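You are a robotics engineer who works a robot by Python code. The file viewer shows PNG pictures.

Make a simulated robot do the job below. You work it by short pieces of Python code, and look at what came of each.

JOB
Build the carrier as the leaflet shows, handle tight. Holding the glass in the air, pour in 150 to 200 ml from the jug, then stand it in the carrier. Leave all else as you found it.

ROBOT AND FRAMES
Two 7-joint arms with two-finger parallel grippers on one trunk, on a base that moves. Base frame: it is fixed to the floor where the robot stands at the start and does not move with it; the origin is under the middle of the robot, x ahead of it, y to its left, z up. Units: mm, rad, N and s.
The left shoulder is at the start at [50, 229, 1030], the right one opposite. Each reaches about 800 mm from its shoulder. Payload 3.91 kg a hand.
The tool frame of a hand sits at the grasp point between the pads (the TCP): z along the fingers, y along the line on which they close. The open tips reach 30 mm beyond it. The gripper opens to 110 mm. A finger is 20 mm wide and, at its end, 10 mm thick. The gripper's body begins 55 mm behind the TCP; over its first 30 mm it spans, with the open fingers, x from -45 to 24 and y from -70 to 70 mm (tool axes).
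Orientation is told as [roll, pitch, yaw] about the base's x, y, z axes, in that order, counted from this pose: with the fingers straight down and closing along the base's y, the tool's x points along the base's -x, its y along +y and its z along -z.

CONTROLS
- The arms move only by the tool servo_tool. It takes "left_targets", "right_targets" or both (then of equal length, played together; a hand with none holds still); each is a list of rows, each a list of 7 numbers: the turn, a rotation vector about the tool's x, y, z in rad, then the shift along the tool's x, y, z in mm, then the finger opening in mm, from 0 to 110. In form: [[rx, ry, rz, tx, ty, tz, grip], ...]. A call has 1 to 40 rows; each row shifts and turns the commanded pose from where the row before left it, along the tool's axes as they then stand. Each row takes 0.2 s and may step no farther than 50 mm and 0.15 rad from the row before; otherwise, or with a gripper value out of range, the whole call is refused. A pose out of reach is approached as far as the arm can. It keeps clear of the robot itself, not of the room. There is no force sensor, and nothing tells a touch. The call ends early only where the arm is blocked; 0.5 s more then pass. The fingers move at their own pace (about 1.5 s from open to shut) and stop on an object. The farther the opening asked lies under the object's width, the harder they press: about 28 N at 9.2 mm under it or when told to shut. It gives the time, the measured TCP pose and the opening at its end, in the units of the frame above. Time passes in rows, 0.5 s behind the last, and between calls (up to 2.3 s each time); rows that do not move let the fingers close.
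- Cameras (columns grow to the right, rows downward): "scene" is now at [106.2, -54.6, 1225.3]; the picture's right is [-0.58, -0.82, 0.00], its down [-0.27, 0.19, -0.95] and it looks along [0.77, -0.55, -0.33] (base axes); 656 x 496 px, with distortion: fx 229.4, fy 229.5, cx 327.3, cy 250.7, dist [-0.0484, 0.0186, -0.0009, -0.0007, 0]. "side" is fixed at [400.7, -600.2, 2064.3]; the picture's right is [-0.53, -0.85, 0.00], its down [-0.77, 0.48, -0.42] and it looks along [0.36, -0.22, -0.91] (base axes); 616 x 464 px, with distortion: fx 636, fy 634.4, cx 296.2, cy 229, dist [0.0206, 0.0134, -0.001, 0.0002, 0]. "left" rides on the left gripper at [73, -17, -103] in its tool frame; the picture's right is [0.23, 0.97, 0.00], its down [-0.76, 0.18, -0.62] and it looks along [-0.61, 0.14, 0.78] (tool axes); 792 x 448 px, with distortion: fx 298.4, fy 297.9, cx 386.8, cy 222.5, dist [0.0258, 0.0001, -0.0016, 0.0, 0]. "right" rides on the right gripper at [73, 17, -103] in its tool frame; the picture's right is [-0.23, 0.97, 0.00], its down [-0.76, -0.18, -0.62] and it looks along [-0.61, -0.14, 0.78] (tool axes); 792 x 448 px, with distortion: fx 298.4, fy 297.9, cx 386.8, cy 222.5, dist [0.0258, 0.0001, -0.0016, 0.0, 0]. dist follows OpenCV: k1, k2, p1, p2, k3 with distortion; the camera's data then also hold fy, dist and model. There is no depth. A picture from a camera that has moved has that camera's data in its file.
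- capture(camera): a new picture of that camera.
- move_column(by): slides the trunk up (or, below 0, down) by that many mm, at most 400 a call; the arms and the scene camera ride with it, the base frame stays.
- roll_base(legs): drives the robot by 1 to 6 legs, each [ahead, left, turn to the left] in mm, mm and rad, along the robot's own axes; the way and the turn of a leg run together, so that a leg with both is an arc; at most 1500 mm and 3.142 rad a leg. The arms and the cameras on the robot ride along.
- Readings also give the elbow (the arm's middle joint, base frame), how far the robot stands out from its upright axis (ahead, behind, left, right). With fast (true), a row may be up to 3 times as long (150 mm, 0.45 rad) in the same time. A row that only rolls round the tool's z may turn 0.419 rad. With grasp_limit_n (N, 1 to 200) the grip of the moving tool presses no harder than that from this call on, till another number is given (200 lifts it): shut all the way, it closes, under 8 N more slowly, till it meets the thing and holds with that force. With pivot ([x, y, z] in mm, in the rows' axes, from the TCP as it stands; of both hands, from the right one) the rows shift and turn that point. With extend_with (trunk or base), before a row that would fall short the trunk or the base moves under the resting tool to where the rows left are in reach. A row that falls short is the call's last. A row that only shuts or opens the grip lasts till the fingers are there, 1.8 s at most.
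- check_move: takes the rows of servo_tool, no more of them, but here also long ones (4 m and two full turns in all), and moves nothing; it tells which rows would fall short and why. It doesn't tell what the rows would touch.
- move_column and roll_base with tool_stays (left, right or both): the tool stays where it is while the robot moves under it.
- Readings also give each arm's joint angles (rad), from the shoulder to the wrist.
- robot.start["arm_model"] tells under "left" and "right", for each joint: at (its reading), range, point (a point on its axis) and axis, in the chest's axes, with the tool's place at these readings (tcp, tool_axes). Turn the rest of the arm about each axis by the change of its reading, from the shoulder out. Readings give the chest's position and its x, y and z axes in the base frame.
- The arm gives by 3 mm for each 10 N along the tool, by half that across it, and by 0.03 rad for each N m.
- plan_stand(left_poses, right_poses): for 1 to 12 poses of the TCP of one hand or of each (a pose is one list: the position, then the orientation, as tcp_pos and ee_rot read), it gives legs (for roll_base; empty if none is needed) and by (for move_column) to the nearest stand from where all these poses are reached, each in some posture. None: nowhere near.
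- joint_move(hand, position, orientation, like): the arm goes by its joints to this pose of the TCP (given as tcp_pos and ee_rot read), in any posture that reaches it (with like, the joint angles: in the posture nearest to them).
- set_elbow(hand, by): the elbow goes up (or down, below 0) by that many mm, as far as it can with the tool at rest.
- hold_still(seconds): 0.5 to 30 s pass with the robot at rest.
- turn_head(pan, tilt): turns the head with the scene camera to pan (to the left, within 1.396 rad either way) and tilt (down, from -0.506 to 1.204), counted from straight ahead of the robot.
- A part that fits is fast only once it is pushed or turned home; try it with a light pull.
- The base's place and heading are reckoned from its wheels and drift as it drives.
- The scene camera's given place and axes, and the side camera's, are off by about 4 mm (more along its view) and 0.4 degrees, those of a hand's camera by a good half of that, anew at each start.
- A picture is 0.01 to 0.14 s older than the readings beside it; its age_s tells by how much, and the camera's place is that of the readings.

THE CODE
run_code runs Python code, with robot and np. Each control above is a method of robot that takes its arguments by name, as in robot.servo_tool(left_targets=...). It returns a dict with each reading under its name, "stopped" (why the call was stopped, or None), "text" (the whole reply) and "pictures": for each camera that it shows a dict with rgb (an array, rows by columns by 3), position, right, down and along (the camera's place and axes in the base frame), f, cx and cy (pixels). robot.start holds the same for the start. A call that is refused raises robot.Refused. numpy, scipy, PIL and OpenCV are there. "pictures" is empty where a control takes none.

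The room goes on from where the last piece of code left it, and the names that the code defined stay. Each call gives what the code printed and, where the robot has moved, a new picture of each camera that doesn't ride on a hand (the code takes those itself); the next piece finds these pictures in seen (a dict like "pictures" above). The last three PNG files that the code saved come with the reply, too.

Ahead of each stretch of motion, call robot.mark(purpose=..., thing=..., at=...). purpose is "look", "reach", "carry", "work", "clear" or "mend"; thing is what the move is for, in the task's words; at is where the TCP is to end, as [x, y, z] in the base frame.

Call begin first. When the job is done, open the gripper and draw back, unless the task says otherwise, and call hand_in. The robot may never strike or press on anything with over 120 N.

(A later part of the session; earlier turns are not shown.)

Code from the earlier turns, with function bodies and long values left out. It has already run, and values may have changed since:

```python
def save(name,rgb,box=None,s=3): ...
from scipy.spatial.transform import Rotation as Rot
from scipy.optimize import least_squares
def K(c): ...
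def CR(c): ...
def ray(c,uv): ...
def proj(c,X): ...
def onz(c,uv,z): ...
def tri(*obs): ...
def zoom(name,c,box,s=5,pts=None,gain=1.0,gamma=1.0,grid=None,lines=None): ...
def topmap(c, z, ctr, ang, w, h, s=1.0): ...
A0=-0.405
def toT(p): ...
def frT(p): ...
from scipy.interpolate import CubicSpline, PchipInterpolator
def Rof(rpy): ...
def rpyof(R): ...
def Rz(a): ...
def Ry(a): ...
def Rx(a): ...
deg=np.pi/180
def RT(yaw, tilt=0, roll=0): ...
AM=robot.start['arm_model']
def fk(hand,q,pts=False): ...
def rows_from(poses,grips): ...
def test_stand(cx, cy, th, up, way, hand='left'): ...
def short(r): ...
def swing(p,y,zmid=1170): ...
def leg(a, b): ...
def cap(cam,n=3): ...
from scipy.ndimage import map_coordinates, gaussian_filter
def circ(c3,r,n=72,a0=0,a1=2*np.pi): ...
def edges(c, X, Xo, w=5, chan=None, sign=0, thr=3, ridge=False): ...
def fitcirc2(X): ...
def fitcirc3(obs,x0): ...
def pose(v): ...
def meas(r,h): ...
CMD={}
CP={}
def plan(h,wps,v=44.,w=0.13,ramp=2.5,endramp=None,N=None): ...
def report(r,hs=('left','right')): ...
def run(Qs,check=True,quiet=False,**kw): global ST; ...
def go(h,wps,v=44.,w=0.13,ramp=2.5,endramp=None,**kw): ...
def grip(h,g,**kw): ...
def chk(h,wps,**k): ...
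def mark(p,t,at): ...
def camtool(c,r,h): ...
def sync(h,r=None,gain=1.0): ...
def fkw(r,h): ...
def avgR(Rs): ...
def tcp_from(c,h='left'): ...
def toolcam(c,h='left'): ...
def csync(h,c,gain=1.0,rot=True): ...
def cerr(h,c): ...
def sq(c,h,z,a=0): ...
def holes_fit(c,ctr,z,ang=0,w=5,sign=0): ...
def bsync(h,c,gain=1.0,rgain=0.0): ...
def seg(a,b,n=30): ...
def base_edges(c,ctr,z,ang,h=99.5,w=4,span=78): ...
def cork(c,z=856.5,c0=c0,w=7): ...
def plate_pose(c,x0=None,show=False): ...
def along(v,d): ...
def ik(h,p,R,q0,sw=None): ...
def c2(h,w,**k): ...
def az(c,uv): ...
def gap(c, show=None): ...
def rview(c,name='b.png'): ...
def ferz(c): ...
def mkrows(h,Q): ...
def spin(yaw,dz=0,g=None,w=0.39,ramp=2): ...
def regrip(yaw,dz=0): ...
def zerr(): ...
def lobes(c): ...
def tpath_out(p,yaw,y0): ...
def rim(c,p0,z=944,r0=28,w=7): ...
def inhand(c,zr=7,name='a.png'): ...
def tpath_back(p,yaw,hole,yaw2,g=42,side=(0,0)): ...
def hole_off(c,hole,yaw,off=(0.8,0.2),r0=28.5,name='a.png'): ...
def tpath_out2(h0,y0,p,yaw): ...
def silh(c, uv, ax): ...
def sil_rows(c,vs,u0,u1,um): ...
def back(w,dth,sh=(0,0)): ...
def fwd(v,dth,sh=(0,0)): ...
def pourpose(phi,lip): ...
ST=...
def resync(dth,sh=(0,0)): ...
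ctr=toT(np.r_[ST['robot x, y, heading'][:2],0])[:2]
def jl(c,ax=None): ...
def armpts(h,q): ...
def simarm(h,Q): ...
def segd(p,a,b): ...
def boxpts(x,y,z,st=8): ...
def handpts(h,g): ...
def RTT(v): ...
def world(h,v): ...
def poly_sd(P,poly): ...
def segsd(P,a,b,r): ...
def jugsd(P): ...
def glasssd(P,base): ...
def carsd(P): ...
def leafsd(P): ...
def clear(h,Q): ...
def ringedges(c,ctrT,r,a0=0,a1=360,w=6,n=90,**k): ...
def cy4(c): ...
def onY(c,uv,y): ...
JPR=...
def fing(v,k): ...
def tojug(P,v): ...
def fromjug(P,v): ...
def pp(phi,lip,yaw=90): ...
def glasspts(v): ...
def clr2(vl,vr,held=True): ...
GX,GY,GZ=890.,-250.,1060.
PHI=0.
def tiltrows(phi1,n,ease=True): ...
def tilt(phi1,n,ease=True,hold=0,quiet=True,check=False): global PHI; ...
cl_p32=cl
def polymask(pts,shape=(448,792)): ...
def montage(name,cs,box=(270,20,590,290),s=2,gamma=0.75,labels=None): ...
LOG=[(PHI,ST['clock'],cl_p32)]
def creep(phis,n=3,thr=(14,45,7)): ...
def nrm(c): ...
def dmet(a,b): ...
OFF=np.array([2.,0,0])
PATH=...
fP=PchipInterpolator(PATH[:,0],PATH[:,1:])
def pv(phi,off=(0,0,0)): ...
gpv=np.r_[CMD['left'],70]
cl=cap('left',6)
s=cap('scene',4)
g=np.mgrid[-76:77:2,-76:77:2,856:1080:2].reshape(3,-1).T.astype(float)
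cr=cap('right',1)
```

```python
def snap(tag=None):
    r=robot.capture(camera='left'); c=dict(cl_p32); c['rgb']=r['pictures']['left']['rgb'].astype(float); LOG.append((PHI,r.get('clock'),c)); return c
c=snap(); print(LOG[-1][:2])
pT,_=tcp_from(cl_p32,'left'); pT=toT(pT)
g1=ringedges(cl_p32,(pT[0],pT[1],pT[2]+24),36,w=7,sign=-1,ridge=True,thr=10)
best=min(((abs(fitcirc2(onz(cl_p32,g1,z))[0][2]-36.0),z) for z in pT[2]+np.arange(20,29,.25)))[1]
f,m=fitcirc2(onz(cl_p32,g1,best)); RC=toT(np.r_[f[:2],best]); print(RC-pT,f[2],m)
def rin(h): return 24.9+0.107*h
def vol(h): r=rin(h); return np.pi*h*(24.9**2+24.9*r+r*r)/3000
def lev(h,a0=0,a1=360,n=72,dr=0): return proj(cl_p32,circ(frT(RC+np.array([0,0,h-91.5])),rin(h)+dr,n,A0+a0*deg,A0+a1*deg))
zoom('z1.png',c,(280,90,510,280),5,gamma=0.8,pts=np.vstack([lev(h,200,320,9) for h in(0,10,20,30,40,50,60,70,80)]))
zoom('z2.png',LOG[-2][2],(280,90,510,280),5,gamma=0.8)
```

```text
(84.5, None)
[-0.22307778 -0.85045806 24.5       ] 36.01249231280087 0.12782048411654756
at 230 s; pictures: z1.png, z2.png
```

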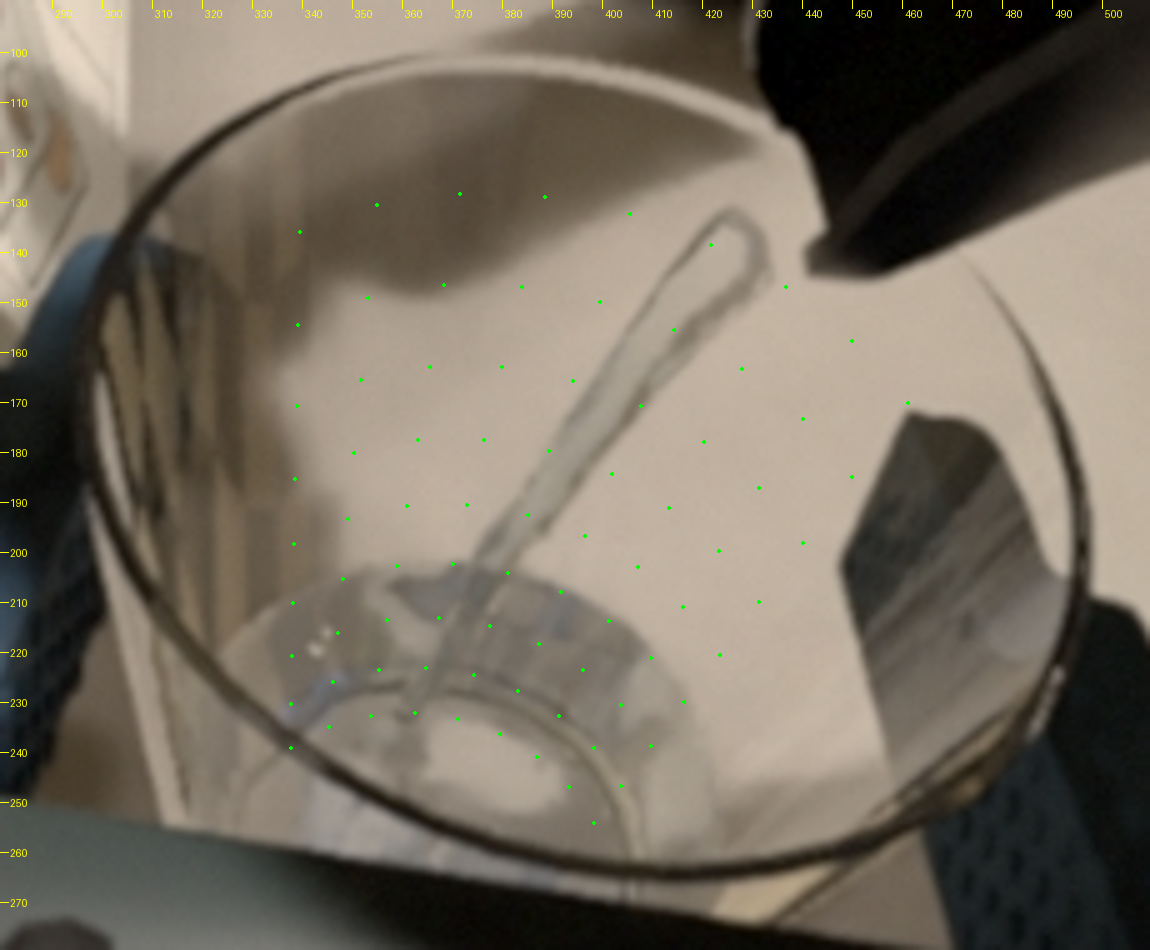

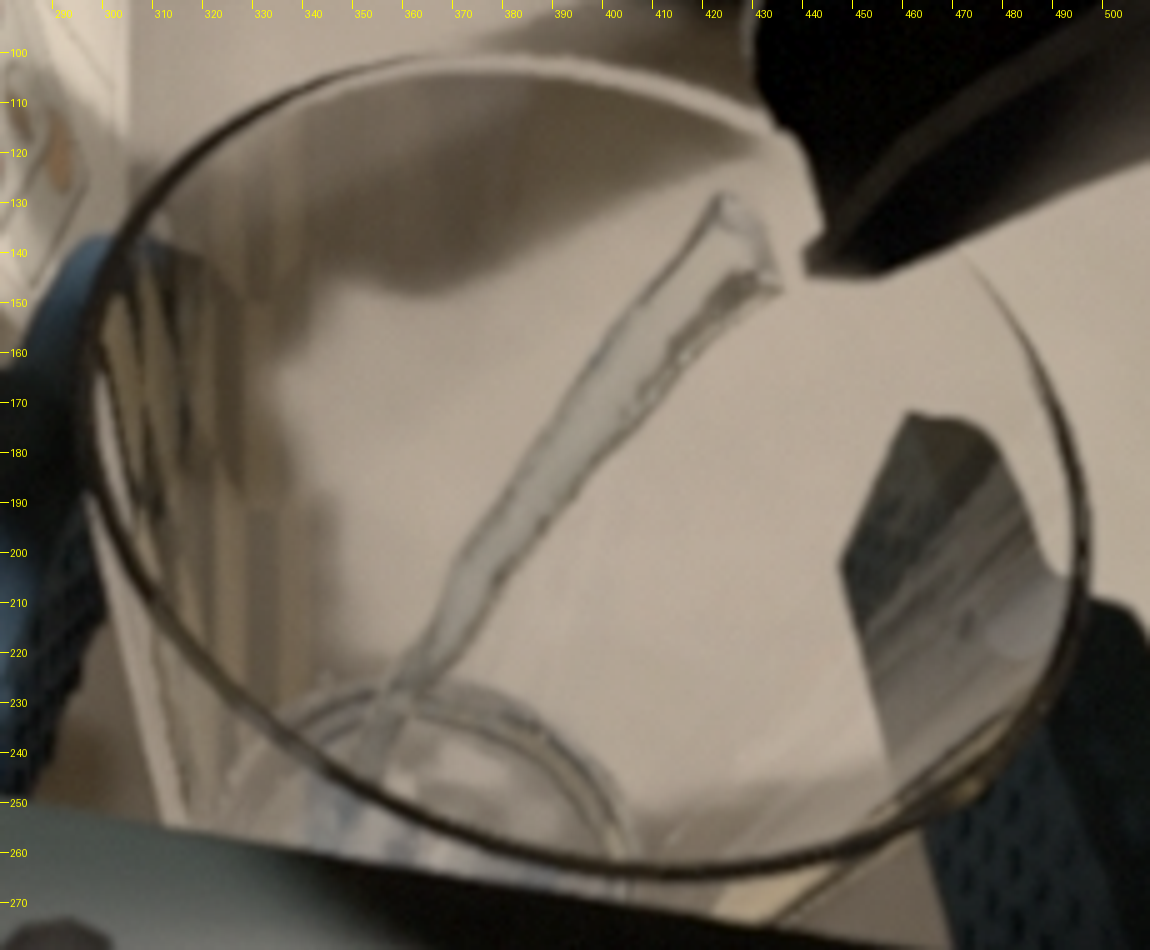

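```python
REF=[l[2] for l in LOG if l[0]==79.5][0]
HS=np.arange(5,86,.5); UV=np.array([lev(h,207,297,30) for h in HS])
def samp(c): 
    g=gaussian_filter(nrm(c).mean(2),0.7); return map_coordinates(g,[UV[...,1],UV[...,0]],order=1)
SR=samp(REF)
def level(c):
    D=samp(c)/SR; e=np.median(np.abs(D[4:]-D[:-4]),1); hh=HS[2:-2]
    k=np.where(e>0.045)[0]
    if len(k)==0: return np.nan
    k1=k.max(); lo=max(0,k1-6); j=lo+np.argmax(e[lo:k1+1]); return hh[j]
print([(l[1],level(l[2])) for l in LOG[-2:]])
def holdlook(sec=0.5):
    r=robot.hold_still(seconds=sec); c=snap(); LOG[-1]=(PHI,r['clock'],c); h=level(c); print(r['clock'],PHI,h,round(vol(h)) if h==h else None); return h
for i in range(3):
    h=holdlook(0.5)
    if h>58: break
zoom('z1.png',LOG[-1][2],(280,90,510,280),5,gamma=0.8,pts=np.vstack([lev(h,200,320,9) for h in(0,10,20,30,40,50,60,70,80)]))
```

```text
[(226.1, np.float64(81.5)), (None, np.float64(84.5))]
231.8 84.5 84.0 230
at 232 s; pictures: scene, side, z1.png
```

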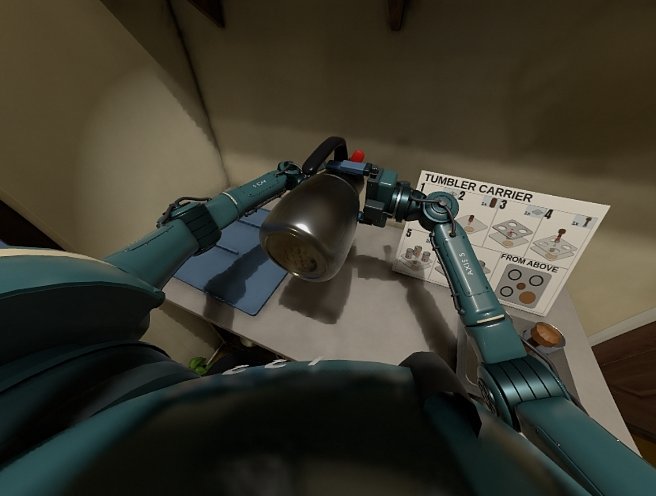

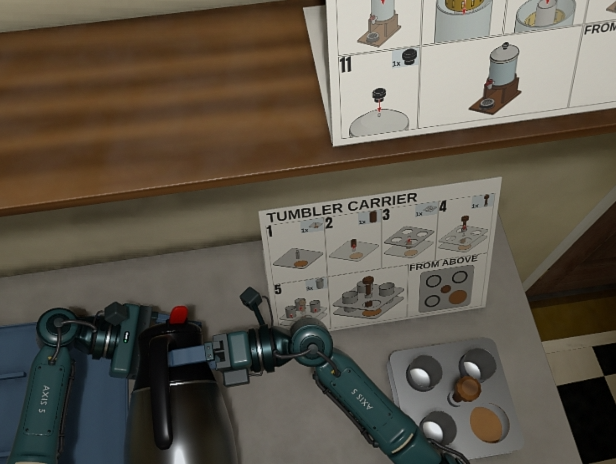

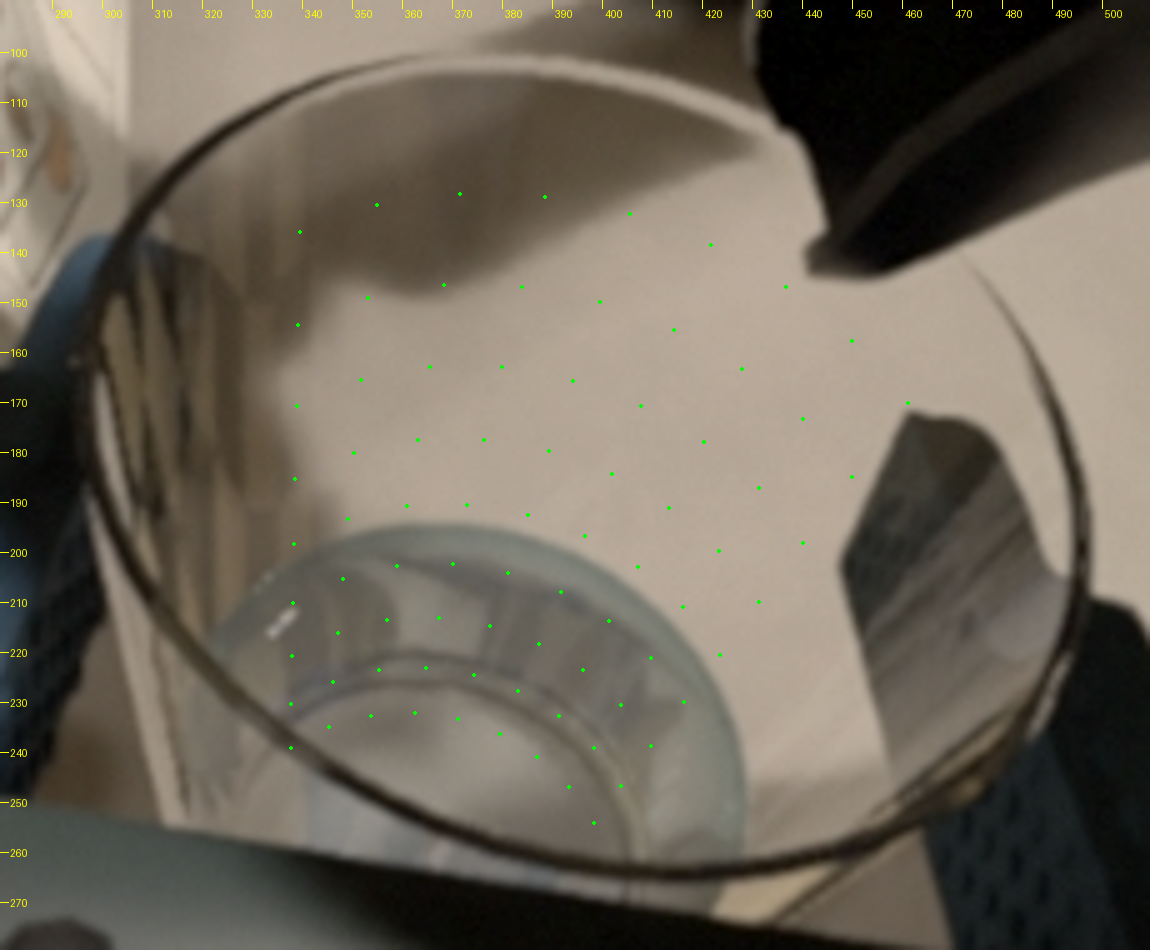

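```python
HS=np.arange(5,82,.5); UV=np.array([lev(h,212,275,24) for h in HS])
def samp(c): 
    g=gaussian_filter(nrm(c).mean(2),0.7); return map_coordinates(g,[UV[...,1],UV[...,0]],order=1)
REF=LOG[-1][2]; SR=samp(REF); SR0=samp([l[2] for l in LOG if l[0]==82][0]); SR[HS<40]=SR0[HS<40]
def level(c):
    D=samp(c)/SR; D/=np.median(D[-4:]); e=np.median(D[4:]-D[:-4],1); hh=HS[2:-2]
    k=np.where(e>0.06)[0]
    if len(k)==0: return np.nan
    k1=k.max(); lo=max(0,k1-6); j=lo+np.argmax(e[lo:k1+1]); return hh[j]
test=[level(l[2]) for l in LOG[-3:]]; print(test)
if abs(test[-1]-36.5)<2.5:
    mark('work','jug',pv(86.5,OFF))
    r=tilt(86.5,4); prev=None
    for i in range(9):
        h=holdlook(0.7)
        if h>66.5: tilt(78,3); print('back'); break
        if prev is not None and i>3 and abs(h-prev)<0.3: break
        prev=h
    zoom('z1.png',LOG[-1][2],(280,90,510,280),5,gamma=0.8,pts=np.vstack([lev(h,200,320,9) for h in(0,10,20,30,40,50,60,70,80)]))
```

```text
[np.float64(8.0), np.float64(31.0), np.float64(37.0)]
233.7 86.5 45.5 107
234.5 86.5 51.0 123
235.4 86.5 56.0 137
236.2 86.5 60.0 150
237.1 86.5 63.0 159
237.9 86.5 65.5 167
238.7 86.5 67.0 172
back
at 240 s; pictures: scene, side, z1.png
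```

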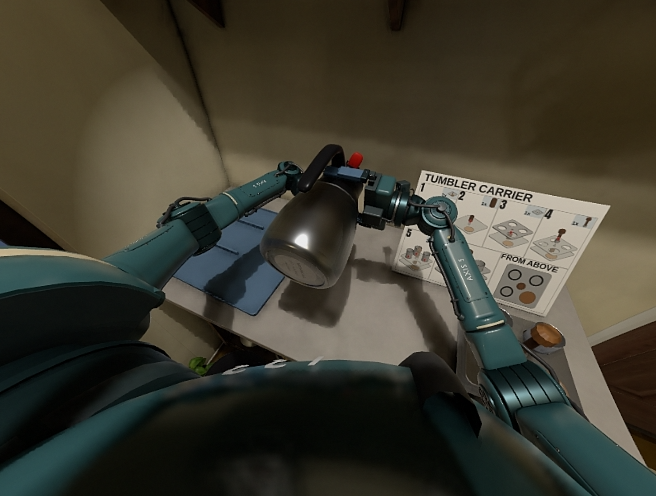

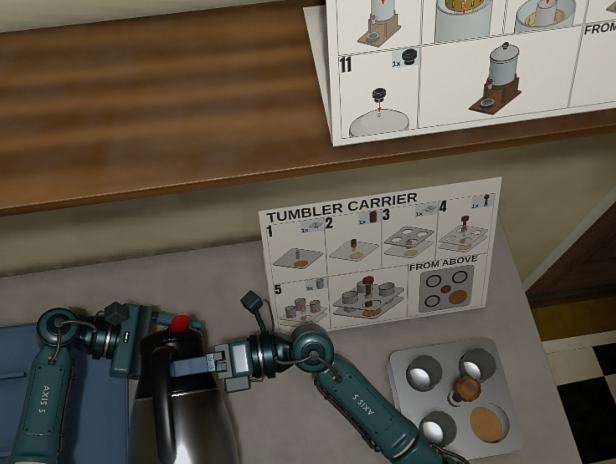

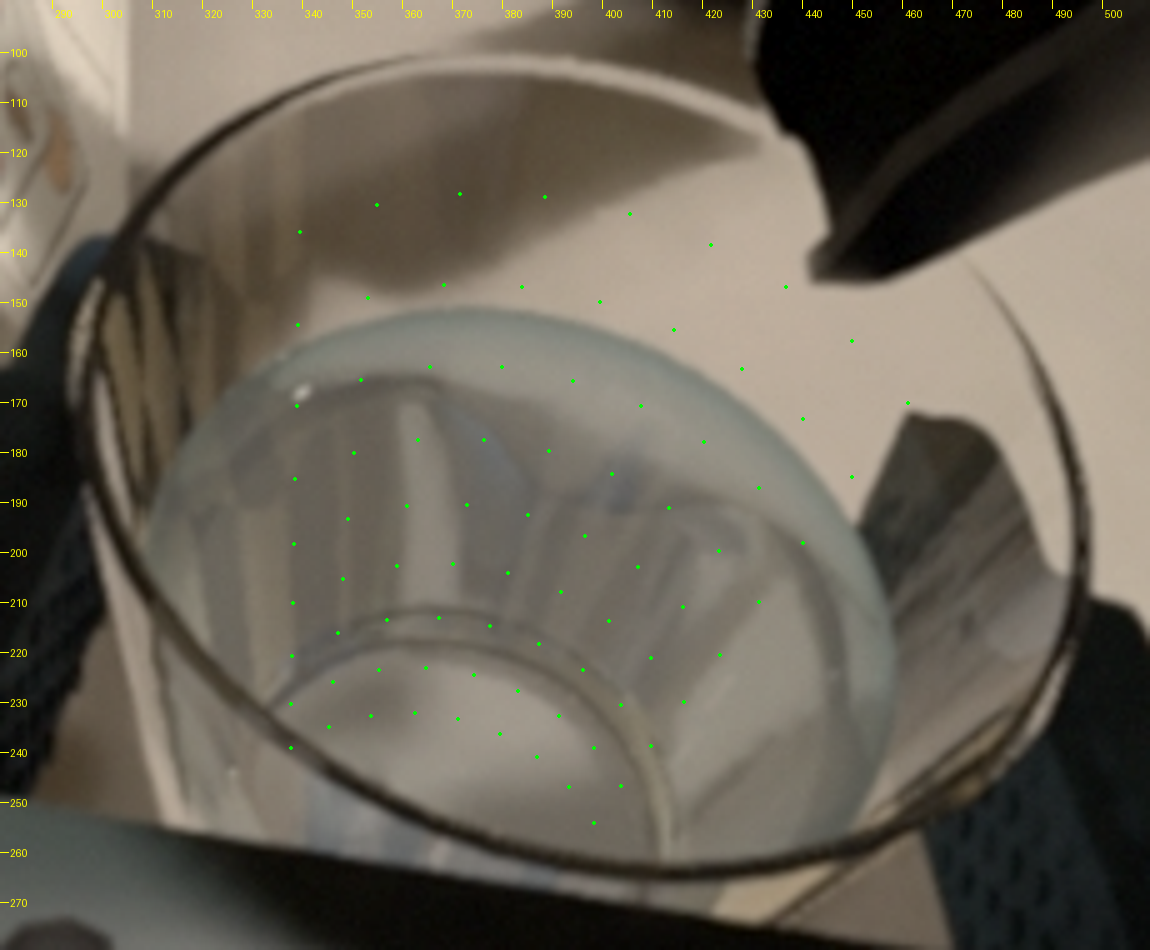

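```python
cl=cap('left',6); cr=cap('right',6); cl_f=dict(cl_p32); cl_f['rgb']=cl['rgb']; cr_f=cr
def fitlev(c,h0,a0,a1):
    cc=frT(RC+np.array([0,0,h0-91.5])); A=(A0+a0*deg,A0+a1*deg)
    e=edges(c,circ(cc,rin(h0),120,*A),circ(cc,rin(h0)+2,120,*A),w=5,chan=(1,-.5,-.4),sign=1,thr=0.8)
    def res(p): return np.hypot(*(toT(onz(c,e,RC[2]+p[0]-91.5))[:,:2]-RC[:2]).T)-p[1]
    f=least_squares(res,[h0,rin(h0)],loss='soft_l1',f_scale=.15); return f.x.round(2),round(np.median(np.abs(f.fun)),2),len(e),e
a=fitlev(cl_f,67.5,120,370); print('final',a[:3],'model r',rin(a[0][0]),'vol',vol(a[0][0]))
b=fitlev(REF,37,140,345); print('first',b[:3],'model r',rin(b[0][0]),'vol',vol(b[0][0]))
zoom('z1.png',cl_f,(280,90,510,280),5,gamma=0.8,pts=a[3][::3])
c4=cy4(cr)
zoom('z2.png',c4,(540,0,792,220),4.5,gamma=0.6,lines=[proj(c4,circ(frT(RC),36)),proj(c4,circ(frT(RC+np.array([0,0,67.5-91.5])),rin(67.5)))])
```

```text
final (array([66.31, 32.72]), np.float64(0.21), 115) model r 31.995169999999998 vol 169.4592251333493
first (array([36.28, 29.33]), np.float64(0.09), 119) model r 28.781959999999998 vol 82.25650463321068
at 240 s; pictures: z1.png, z2.png
```

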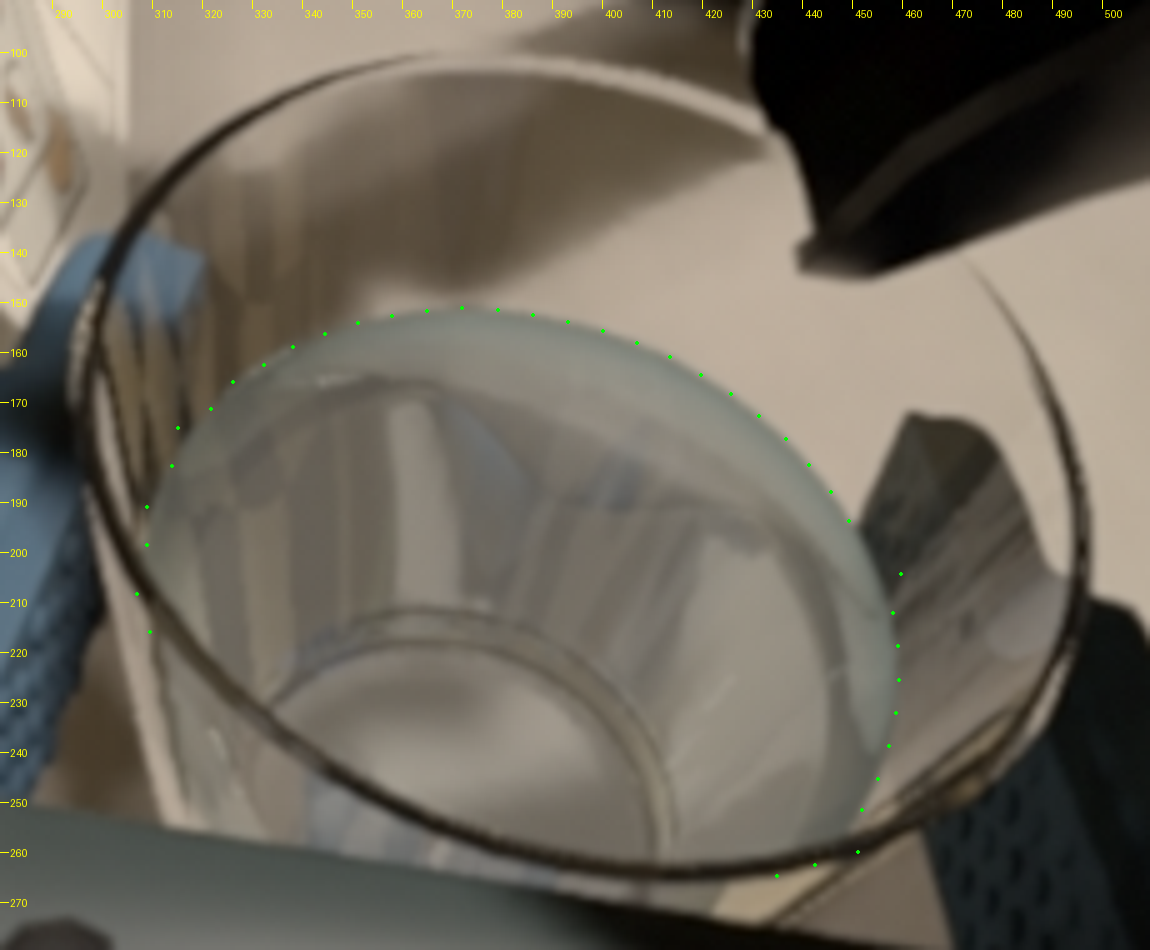

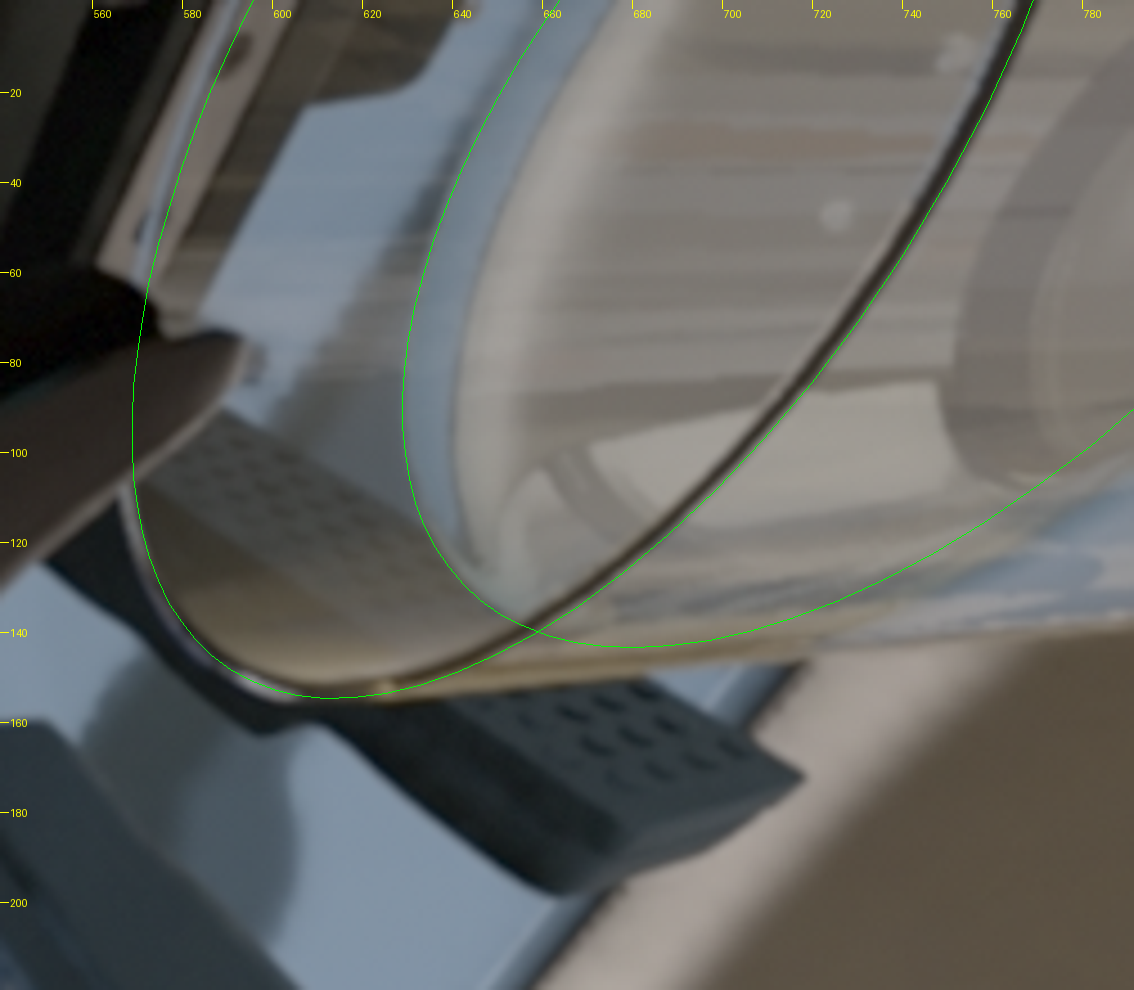

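```python
HOLE=np.array([709.5,-757.])
gg=np.array((1058,-200.2,932,-42,70,180,95))
def gl_up(v):
    a=np.linspace(0,2*np.pi,48,endpoint=False)
    return np.vstack([np.c_[r*np.cos(a),r*np.sin(a),0*a+z] for z,r in zip(np.linspace(-77,24,14),np.linspace(27,37,14))])+np.array(v[:3])
def tumsd(P):
    d=np.minimum(segsd(P,(758.5,-708.5,860),(758.5,-708.5,995),11),poly_sd(np.c_[np.hypot(P[:,0]-758.5,P[:,1]+708.5),P[:,2]],np.array([(0,984),(20,988),(20,1013),(0,1013)],float)))
    for c in[(807,-757),(807,-660),(710.5,-659)]:
        d=np.minimum(d,poly_sd(np.c_[np.hypot(P[:,0]-c[0],P[:,1]-c[1]),P[:,2]],np.array([(0,852),(28,852),(28,944),(0,944)],float)))
    return d
for yaw in(0,10,15,20,25,30,40):
    print(yaw,round(min(tumsd(world('left',(*HOLE,z,yaw,70,180,70))).min() for z in range(934,1060,6))),round(tumsd(world('left',(*HOLE,934,yaw,70,180,84))).min()),end='; ')
print()
rg=np.array(AM['left']['range'])
def bk(v,b):
    # pose v (T) as it must be now so that it rides to v when the base goes to b=(x,y,dtheta)
    return back([v],b[2],np.array(b[:2])-ctr)[0]
q0=np.array(ST['left_joint angles']); print(q0,rg.tolist())
res=[]
for bx in(150,200,250,300):
  for by in(-750,-850,-950,-1050):
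    for th in(-0.3,0,0.3):
        b=(bx,by,th); q=q0.copy(); mm=9; ok=True
        A=bk((*HOLE,1215,20,70,180,63),b); B=bk((*HOLE,934,20,70,180,63),b); S=np.r_[CMD['left'],63]
        for v in [S+(A-S)*t for t in(.33,.66,1)]+[A+(B-A)*t for t in(.5,1)]:
            q,e=ik('left',*pose(v),q); mm=min(mm,np.minimum(q-rg[:,0],rg[:,1]-q).min()); ok&=e<0.02
        if ok: res.append((b,round(mm,2),A[:4].round().tolist(),q.round(2).tolist()))
for x in res: print(x)
```

```text
0 -2 6; 10 5 11; 15 8 12; 20 12 12; 25 15 10; 30 15 9; 40 16 11; 
[ 1.087  0.572 -1.014  0.817 -0.827  1.595 -1.665] [[-1.15192, 2.96706], [-0.40143, 2.56563], [-2.56563, 2.56563], [0.03491, 2.51327], [-2.86234, 2.86234], [-2.00713, 2.00713], [-3.00197, 3.00197]]
((150, -750, -0.3), np.float64(0.0), [871.0, -273.0, 1215.0, 37.0], [1.3, 0.28, -2.06, 1.56, -2.86, 1.79, 2.28])
((150, -750, 0), np.float64(0.0), [894.0, -439.0, 1215.0, 20.0], [1.29, -0.1, -2.08, 1.25, -2.86, 1.59, 2.15])
((150, -850, -0.3), np.float64(0.0), [841.0, -178.0, 1215.0, 37.0], [1.45, 0.49, -2.3, 1.8, -2.86, 1.73, 2.45])
((150, -850, 0), np.float64(0.0), [894.0, -339.0, 1215.0, 20.0], [1.42, 0.15, -2.23, 1.53, -2.86, 1.56, 2.3])
((150, -850, 0.3), np.float64(0.0), [896.0, -509.0, 1215.0, 3.0], [1.37, -0.2, -2.23, 1.22, -2.86, 1.34, 2.17])
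((150, -950, 0), np.float64(0.0), [894.0, -239.0, 1215.0, 20.0], [1.6, 0.28, -2.52, 1.69, -2.86, 1.43, 2.52])
((150, -950, 0.3), np.float64(0.0), [926.0, -413.0, 1215.0, 3.0], [1.52, -0.04, -2.42, 1.4, -2.86, 1.24, 2.36])
((200, -750, -0.3), np.float64(0.0), [823.0, -288.0, 1215.0, 37.0], [1.43, 0.16, -2.27, 1.7, -2.64, 1.87, 2.52])
((200, -750, 0), np.float64(0.0), [844.0, -439.0, 1215.0, 20.0], [1.29, -0.08, -2.1, 1.43, -2.86, 1.74, 2.22])
((200, -750, 0.3), np.float64(0.0), [819.0, -589.0, 1215.0, 3.0], [1.26, -0.4, -2.15, 1.16, -2.86, 1.51, 2.11])
((200, -850, -0.3), np.float64(0.0), [793.0, -193.0, 1215.0, 37.0], [1.42, 0.48, -2.31, 1.94, -2.86, 1.88, 2.52])
((200, -850, 0), np.float64(0.0), [844.0, -339.0, 1215.0, 20.0], [1.42, 0.15, -2.26, 1.7, -2.86, 1.71, 2.37])
((200, -850, 0.3), np.float64(0.0), [848.0, -494.0, 1215.0, 3.0], [1.4, -0.17, -2.26, 1.44, -2.86, 1.5, 2.26])
((200, -950, 0), np.float64(0.0), [844.0, -239.0, 1215.0, 20.0], [1.61, 0.27, -2.57, 1.86, -2.86, 1.58, 2.61])
((200, -950, 0.3), np.float64(0.0), [878.0, -398.0, 1215.0, 3.0], [1.57, -0.03, -2.47, 1.61, -2.86, 1.38, 2.47])
((200, -1050, -0.3), np.float64(0.0), [734.0, -2.0, 1215.0, 37.0], [-0.04, 1.19, -0.72, 2.11, -0.47, -1.36, -1.24])
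((250, -750, -0.3), np.float64(0.0), [775.0, -303.0, 1215.0, 37.0], [1.51, 0.01, -2.4, 1.8, -2.43, 1.91, 2.75])
((250, -750, 0), np.float64(0.0), [794.0, -439.0, 1215.0, 20.0], [1.37, -0.16, -2.24, 1.58, -2.69, 1.84, 2.41])
((250, -750, 0.3), np.float64(0.0), [771.0, -575.0, 1215.0, 3.0], [1.26, -0.38, -2.18, 1.34, -2.86, 1.68, 2.19])
((250, -850, -0.3), np.float64(0.0), [746.0, -207.0, 1215.0, 37.0], [1.51, 0.29, -2.51, 2.05, 0.5, -1.95, -0.33])
((250, -850, 0), np.float64(0.0), [794.0, -339.0, 1215.0, 20.0], [1.4, 0.14, -2.29, 1.84, -2.86, 1.86, 2.44])
((250, -850, 0.3), np.float64(0.0), [801.0, -479.0, 1215.0, 3.0], [1.41, -0.15, -2.29, 1.62, -2.86, 1.65, 2.33])
((250, -950, 0), np.float64(0.0), [794.0, -239.0, 1215.0, 20.0], [1.58, 0.27, -2.57, 2.01, -2.86, 1.73, 2.66])
((250, -950, 0.3), np.float64(0.0), [830.0, -384.0, 1215.0, 3.0], [1.6, -0.03, -2.52, 1.79, -2.86, 1.52, 2.56])
((300, -750, -0.3), np.float64(0.0), [727.0, -318.0, 1215.0, 37.0], [1.55, -0.16, -2.49, 1.88, -2.23, 1.92, 2.96])
((300, -750, 0), np.float64(0.0), [744.0, -439.0, 1215.0, 20.0], [1.47, -0.31, -2.38, 1.69, -2.46, 1.89, 2.65])
((300, -750, 0.3), np.float64(0.0), [723.0, -560.0, 1215.0, 3.0], [1.28, -0.4, -2.23, 1.5, -2.81, 1.82, 2.29])
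((300, -850, 0), np.float64(0.0), [744.0, -339.0, 1215.0, 20.0], [1.48, -0.01, -2.43, 1.96, -2.68, 1.94, 2.69])
((300, -850, 0.3), np.float64(0.0), [753.0, -464.0, 1215.0, 3.0], [1.4, -0.16, -2.32, 1.78, -2.86, 1.8, 2.4])
((300, -950, 0.3), np.float64(0.0), [782.0, -369.0, 1215.0, 3.0], [1.6, -0.04, -2.56, 1.95, -2.86, 1.67, 2.64])
at 240 s; pictures: none, as the robot has not moved
```

```python
for b in[(200,-950,0),(200,-1000,0),(170,-1000,0),(230,-1000,0),(200,-1050,0),(220,-950,0.2)]:
    A=bk((*HOLE,1225,20,70,180,63),b); B=bk((*HOLE,934,20,70,180,63),b)
    w=[(905,-225,1110,-90,70,180,63),(A[0]+30,A[1]+15,1200,-40,70,180,63),A]
    print(b,A[:4].round(),c2('left',w)[:140],'|',chk('left',w+[B])[1][:260])
```

```text
(200, -950, 0) [ 844. -239. 1225.   20.] every row is in reach | every row is in reach
(200, -1000, 0) [ 844. -189. 1225.   20.] every row is in reach | left hand would fall short: row 23, 24, 25 (row 23: joint 3, 5 at its end (1 is at the shoulder); short by 12.0 mm and 0.017 rad; another posture of the arm reaches the last pose; with extend_with the robot looks for a place from which the rows are in reach)
(170, -1000, 0) [ 874. -189. 1225.   20.] every row is in reach | left hand would fall short: row 24, 25 (row 24: joint 3, 5 at its end (1 is at the shoulder); short by 44.0 mm and 0.0 rad; another posture of the arm reaches the last pose; with extend_with the robot looks for a place from which the rows are in reach)
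(230, -1000, 0) [ 814. -189. 1225.   20.] every row is in reach | left hand would fall short: row 23, 24, 25 (row 23: joint 3, 5 at its end (1 is at the shoulder); short by 32.0 mm and 0.0 rad; another posture of the arm reaches the last pose; with extend_with the robot looks for a place from which the rows are in reach)
(200, -1050, 0) [ 844. -139. 1225.   20.] every row is in reach | left hand would fall short: row 22, 23, 24, 25 (row 22: joint 3, 5 at its end (1 is at the shoulder); short by 45.0 mm and 0.0 rad; another posture of the arm reaches the last pose; with extend_with the robot looks for a place from which the rows are in reach)
(220, -950, 0.2) [ 852. -340. 1225.    9.] every row is in reach | left hand would fall short: row 19, 20, 21, 22, 23, 24, 25 (row 19: the arm would meet the other arm; short by 28.0 mm and 0.0 rad; another posture of the arm reaches the last pose; with extend_with the robot looks for a place from which the rows are in reach)
at 240 s; pictures: scene, side
```

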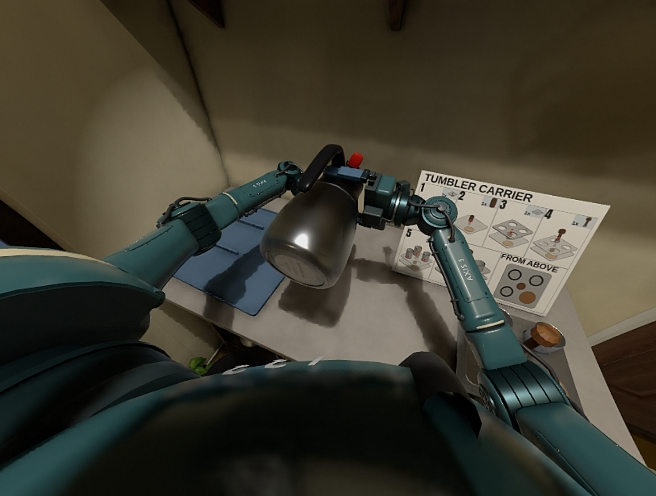

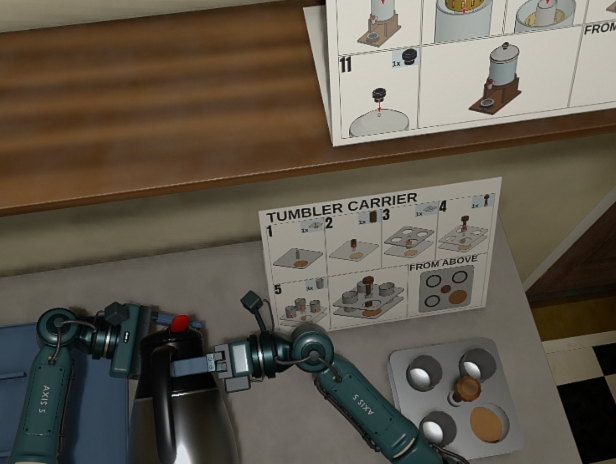

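```python
jd=np.array((884.3,-266.5,1040.5,90,90,178,85))
wr=[pv(60,OFF),np.array((822,-266.5,1112,90,90,178+32,85)),np.array((858,-266.5,1080,90,90,178+8,85)),np.array((884.3,-266.5,1054,90,90,178,85))]
QR=plan('right',wr,v=22,w=0.095,ramp=2.5,endramp=3)
wl=[(908,-205,1052,-94,70,180,63),(925,-115,1130,-62,70,180,63)]
QL=plan('left',wl,v=24,w=0.10,ramp=3,endramp=3)
QL=np.vstack([[np.r_[CMD['left'],63]]*2,QL]); n=max(len(QL),len(QR)); print(len(QL),len(QR))
QL=np.vstack([QL]+[QL[-1:]]*(n-len(QL))); QR=np.vstack([QR]+[QR[-1:]]*(n-len(QR)))
gg0=gg.copy()
for a,b in zip(QL,QR):
    a=a.copy(); a[6]=70; print(b[[0,2,5]].round(),a[:4].round(),clr2(a,b),round(fromjug([(66,0,854),(76,0,900),(-66,0,854)],b)[:,2].min()))
print(robot.check_move(left_targets=mkrows('left',QL),right_targets=mkrows('right',QR))['text'])
```

```text
13 18
[ 828. 1143.  255.] [ 890. -250. 1036. -102.] [20, 22, 27, 40] 1035
[ 824. 1140.  252.] [ 890. -250. 1036. -102.] [19, 27, 26, 38] 1023
[ 817. 1135.  247.] [ 892. -247. 1037. -101.] [17, 27, 24, 36] 1004
[ 813. 1131.  241.] [ 896. -236. 1040. -100.] [10, 27, 25, 35] 987
[ 812. 1127.  236.] [ 903. -219. 1046.  -97.] [2, 28, 28, 34] 971
[ 813. 1124.  231.] [ 910. -199. 1055.  -92.] [11, 29, 32, 34] 958
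[ 814. 1121.  226.] [ 915. -179. 1067.  -87.] [28, 35, 44, 36] 946
[ 816. 1119.  221.] [ 919. -161. 1080.  -82.] [45, 43, 58, 43] 935
[ 819. 1116.  216.] [ 922. -145. 1094.  -76.] [53, 47, 72, 53] 926
[ 822. 1112.  210.] [ 924. -132. 1108.  -70.] [63, 50, 83, 65] 918
[ 826. 1108.  205.] [ 925. -122. 1120.  -66.] [70, 53, 91, 74] 910
[ 832. 1102.  200.] [ 925. -117. 1128.  -63.] [74, 55, 95, 79] 903
[ 841. 1095.  195.] [ 925. -115. 1130.  -62.] [74, 53, 94, 81] 896
[ 850. 1087.  190.] [ 925. -115. 1130.  -62.] [70, 51, 92, 81] 889
[ 862. 1076.  184.] [ 925. -115. 1130.  -62.] [64, 49, 92, 84] 882
[ 874. 1064.  181.] [ 925. -115. 1130.  -62.] [62, 49, 92, 89] 873
[ 882. 1056.  179.] [ 925. -115. 1130.  -62.] [61, 50, 93, 93] 868
[ 884. 1054.  178.] [ 925. -115. 1130.  -62.] [62, 50, 93, 95] 866
every row is in reach
at 240 s; pictures: scene, side
```

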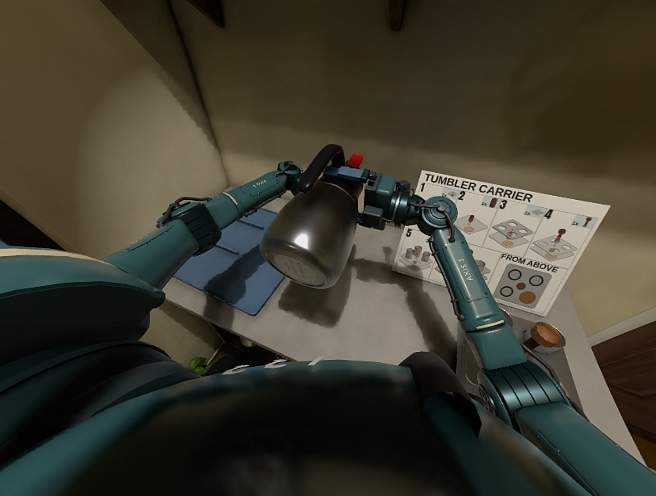

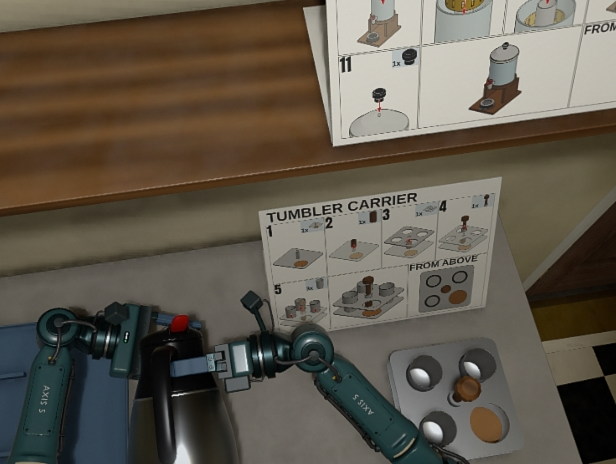

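```python
QR=plan('right',wr,v=20,w=0.085,ramp=2.5,endramp=3)
wl=[(903,-195,1033,-95,70,180,63),(920,-138,1062,-80,70,180,63),(925,-115,1130,-62,70,180,63)]
QL=plan('left',wl,v=24,w=0.10,ramp=3,endramp=3)
QL=np.vstack([[np.r_[CMD['left'],63]]*3,QL]); n=max(len(QL),len(QR)); print(len(QL),len(QR))
QL=np.vstack([QL]+[QL[-1:]]*(n-len(QL))); QR=np.vstack([QR]+[QR[-1:]]*(n-len(QR)))
C=np.array([clr2(np.r_[a[:6],70],b) for a,b in zip(QL,QR)]); print(C.min(0))
if C.min()>=14:
    mark('carry','jug',jd)
    r=run({'left':QL,'right':QR})
    cr=cap('right',4); cerr('right',cr); cl=cap('left',3)
    zoom('z1.png',cr,(130,0,680,300),2.3,gamma=0.5)
    zoom('z2.png',cl,(0,0,792,448),1.6,gamma=0.7)
```

```text
15 19
[17 22 24 35]
left T [ 926.8 -113.6 1128.4] err [ 1.8  1.4 -1.6] rot err [0.15 0.17 0.04] grip 70.0 q [1.021, 1.021, -0.874, 1.241, -0.808, 1.063, -1.229] elbow [ 541.   54. 1172.]
right T [ 885.1 -264.4 1053.7] err [ 0.8  2.1 -0.3] rot err [-0.1   2.26  0.21] grip 102.7 q [0.813, -0.185, -0.497, 0.829, -1.365, 1.087, -1.499] elbow [ 615. -594. 1055.]
t 243.7 stopped None chest [140.1, -526.2, 1250.6]
cam-tcp [ 885.   -267.25 1053.04] err [ 0.7  -0.75 -0.96] rot [-0.08  2.26  0.23]
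at 244 s; pictures: scene, side, z1.png, z2.png
```

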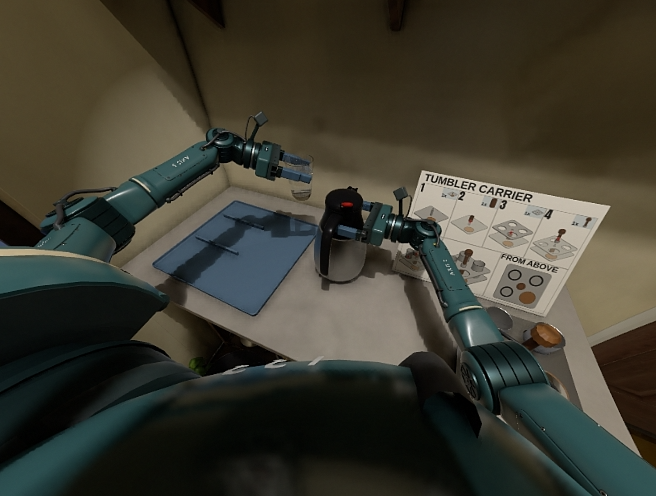

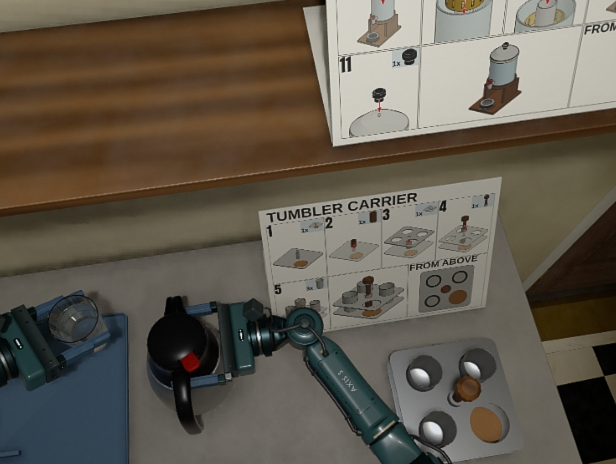

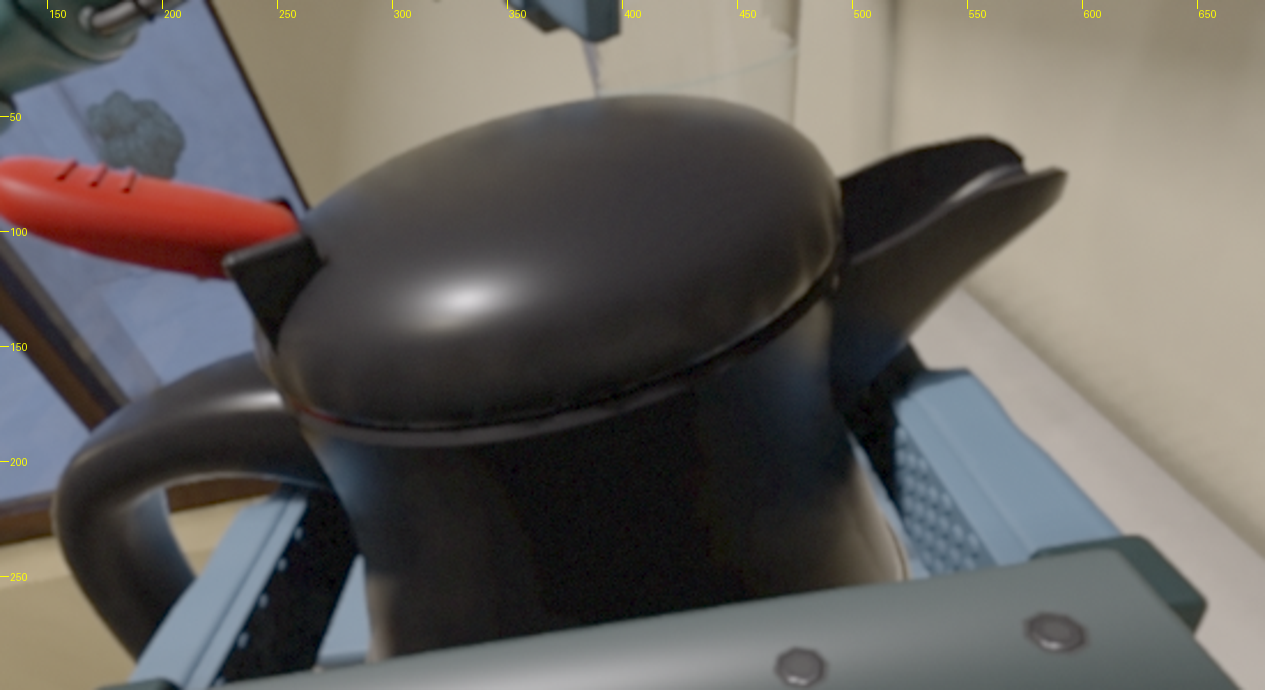

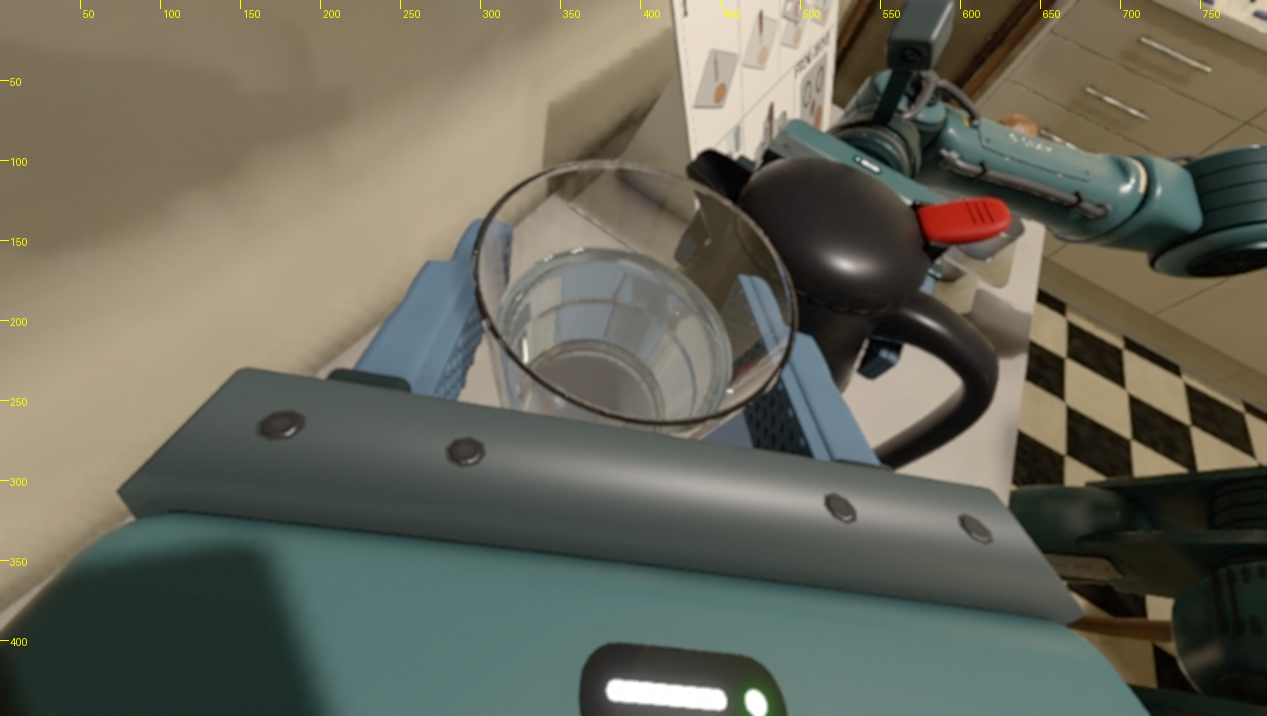

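```python
print('counter foot',toT(onz(cl,np.array([(652,180),(720,214),(790,253)],float),0)).round())
cl_floor=cl
a=jd.copy(); a[2]=1047
r=go('right',[a],v=3,ramp=1)
p,R=meas(ST,'right'); er=toT(Rot.from_matrix(R@CP['right'][1].T).as_rotvec())/deg
print(er)
```

```text
counter foot [[ -184. -2329.     0.]
 [ -658. -2366.     0.]
 [-1105. -2354.     0.]]
right T [ 885.7 -265.7 1044.6] err [ 1.4  0.8 -2.4] rot err [-0.15  2.23  0.1 ] grip 102.7 q [0.813, -0.188, -0.494, 0.803, -1.358, 1.093, -1.527] elbow [ 615. -591. 1057.]
t 244.9 stopped None chest [140.0, -526.2, 1250.6]
[-0.15070175  2.23096015  0.10031335]
at 245 s; pictures: scene, side
```

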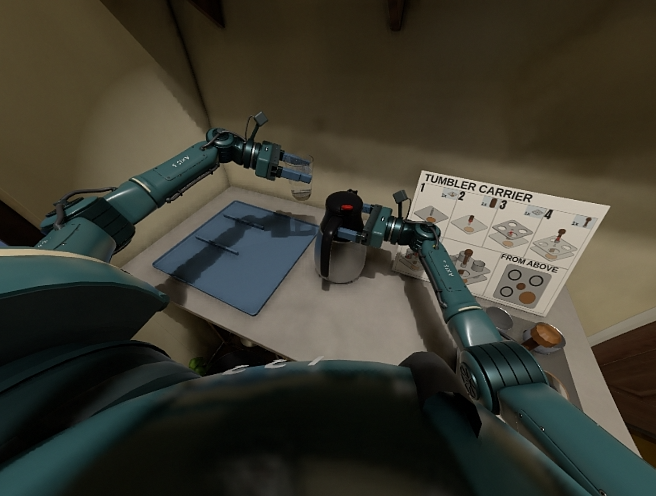

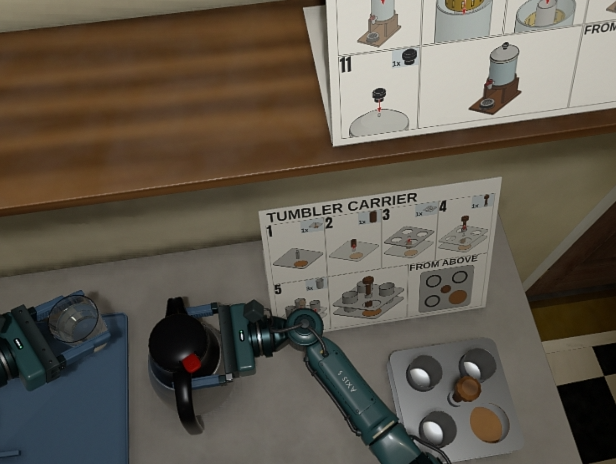

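```python
cr=cap('right',2); p1,R1=tcp_from(cr,'right'); p2,R2=meas(ST,'right'); print(toT(p1),toT(p2))
p=(p1+p2)/2; p[2]=CP['right'][0][2]
Rm=Rot.from_rotvec(frT(np.array([0,2.24*deg,0]))).as_matrix()@CP['right'][1]
CP['right']=(p,Rm); CMD['right']=np.r_[toT(p),90,90,180.24]
x=toT(p)[0]-6.0; y=toT(p)[1]
Q=np.array([(x+3,y,1047,90,90,179.1,85),(x,y,1045.8,90,90,178,85),(x,y,1043.5,90,90,178,85),(x,y,1041.8,90,90,178,85),(x,y,1040.8,90,90,178,85)])
r=run({'right':Q})
cr=cap('right',3); cerr('right',cr)
zoom('z1.png',cr,(130,0,680,300),2.3,gamma=0.5)
s=cap('scene',3); zoom('z2.png',s,(290,170,400,300),7,gamma=0.6)
```

```text
[ 884.93511524 -267.20995559 1045.80289672] [ 885.65125896 -265.73403527 1044.6       ]
right T [ 879.7 -266.8 1040.1] err [ 0.4 -0.3 -0.7] rot err [-0.12 -0.05  0.22] grip 102.7 q [0.787, -0.182, -0.501, 0.838, -1.363, 1.086, -1.559] elbow [ 613. -594. 1050.]
t 246.1 stopped None chest [139.7, -526.2, 1250.7]
cam-tcp [ 878.26 -266.39 1042.73] err [-1.04  0.08  1.93] rot [-0.13  0.06  0.23]
at 246 s; pictures: scene, side, z1.png, z2.png
```

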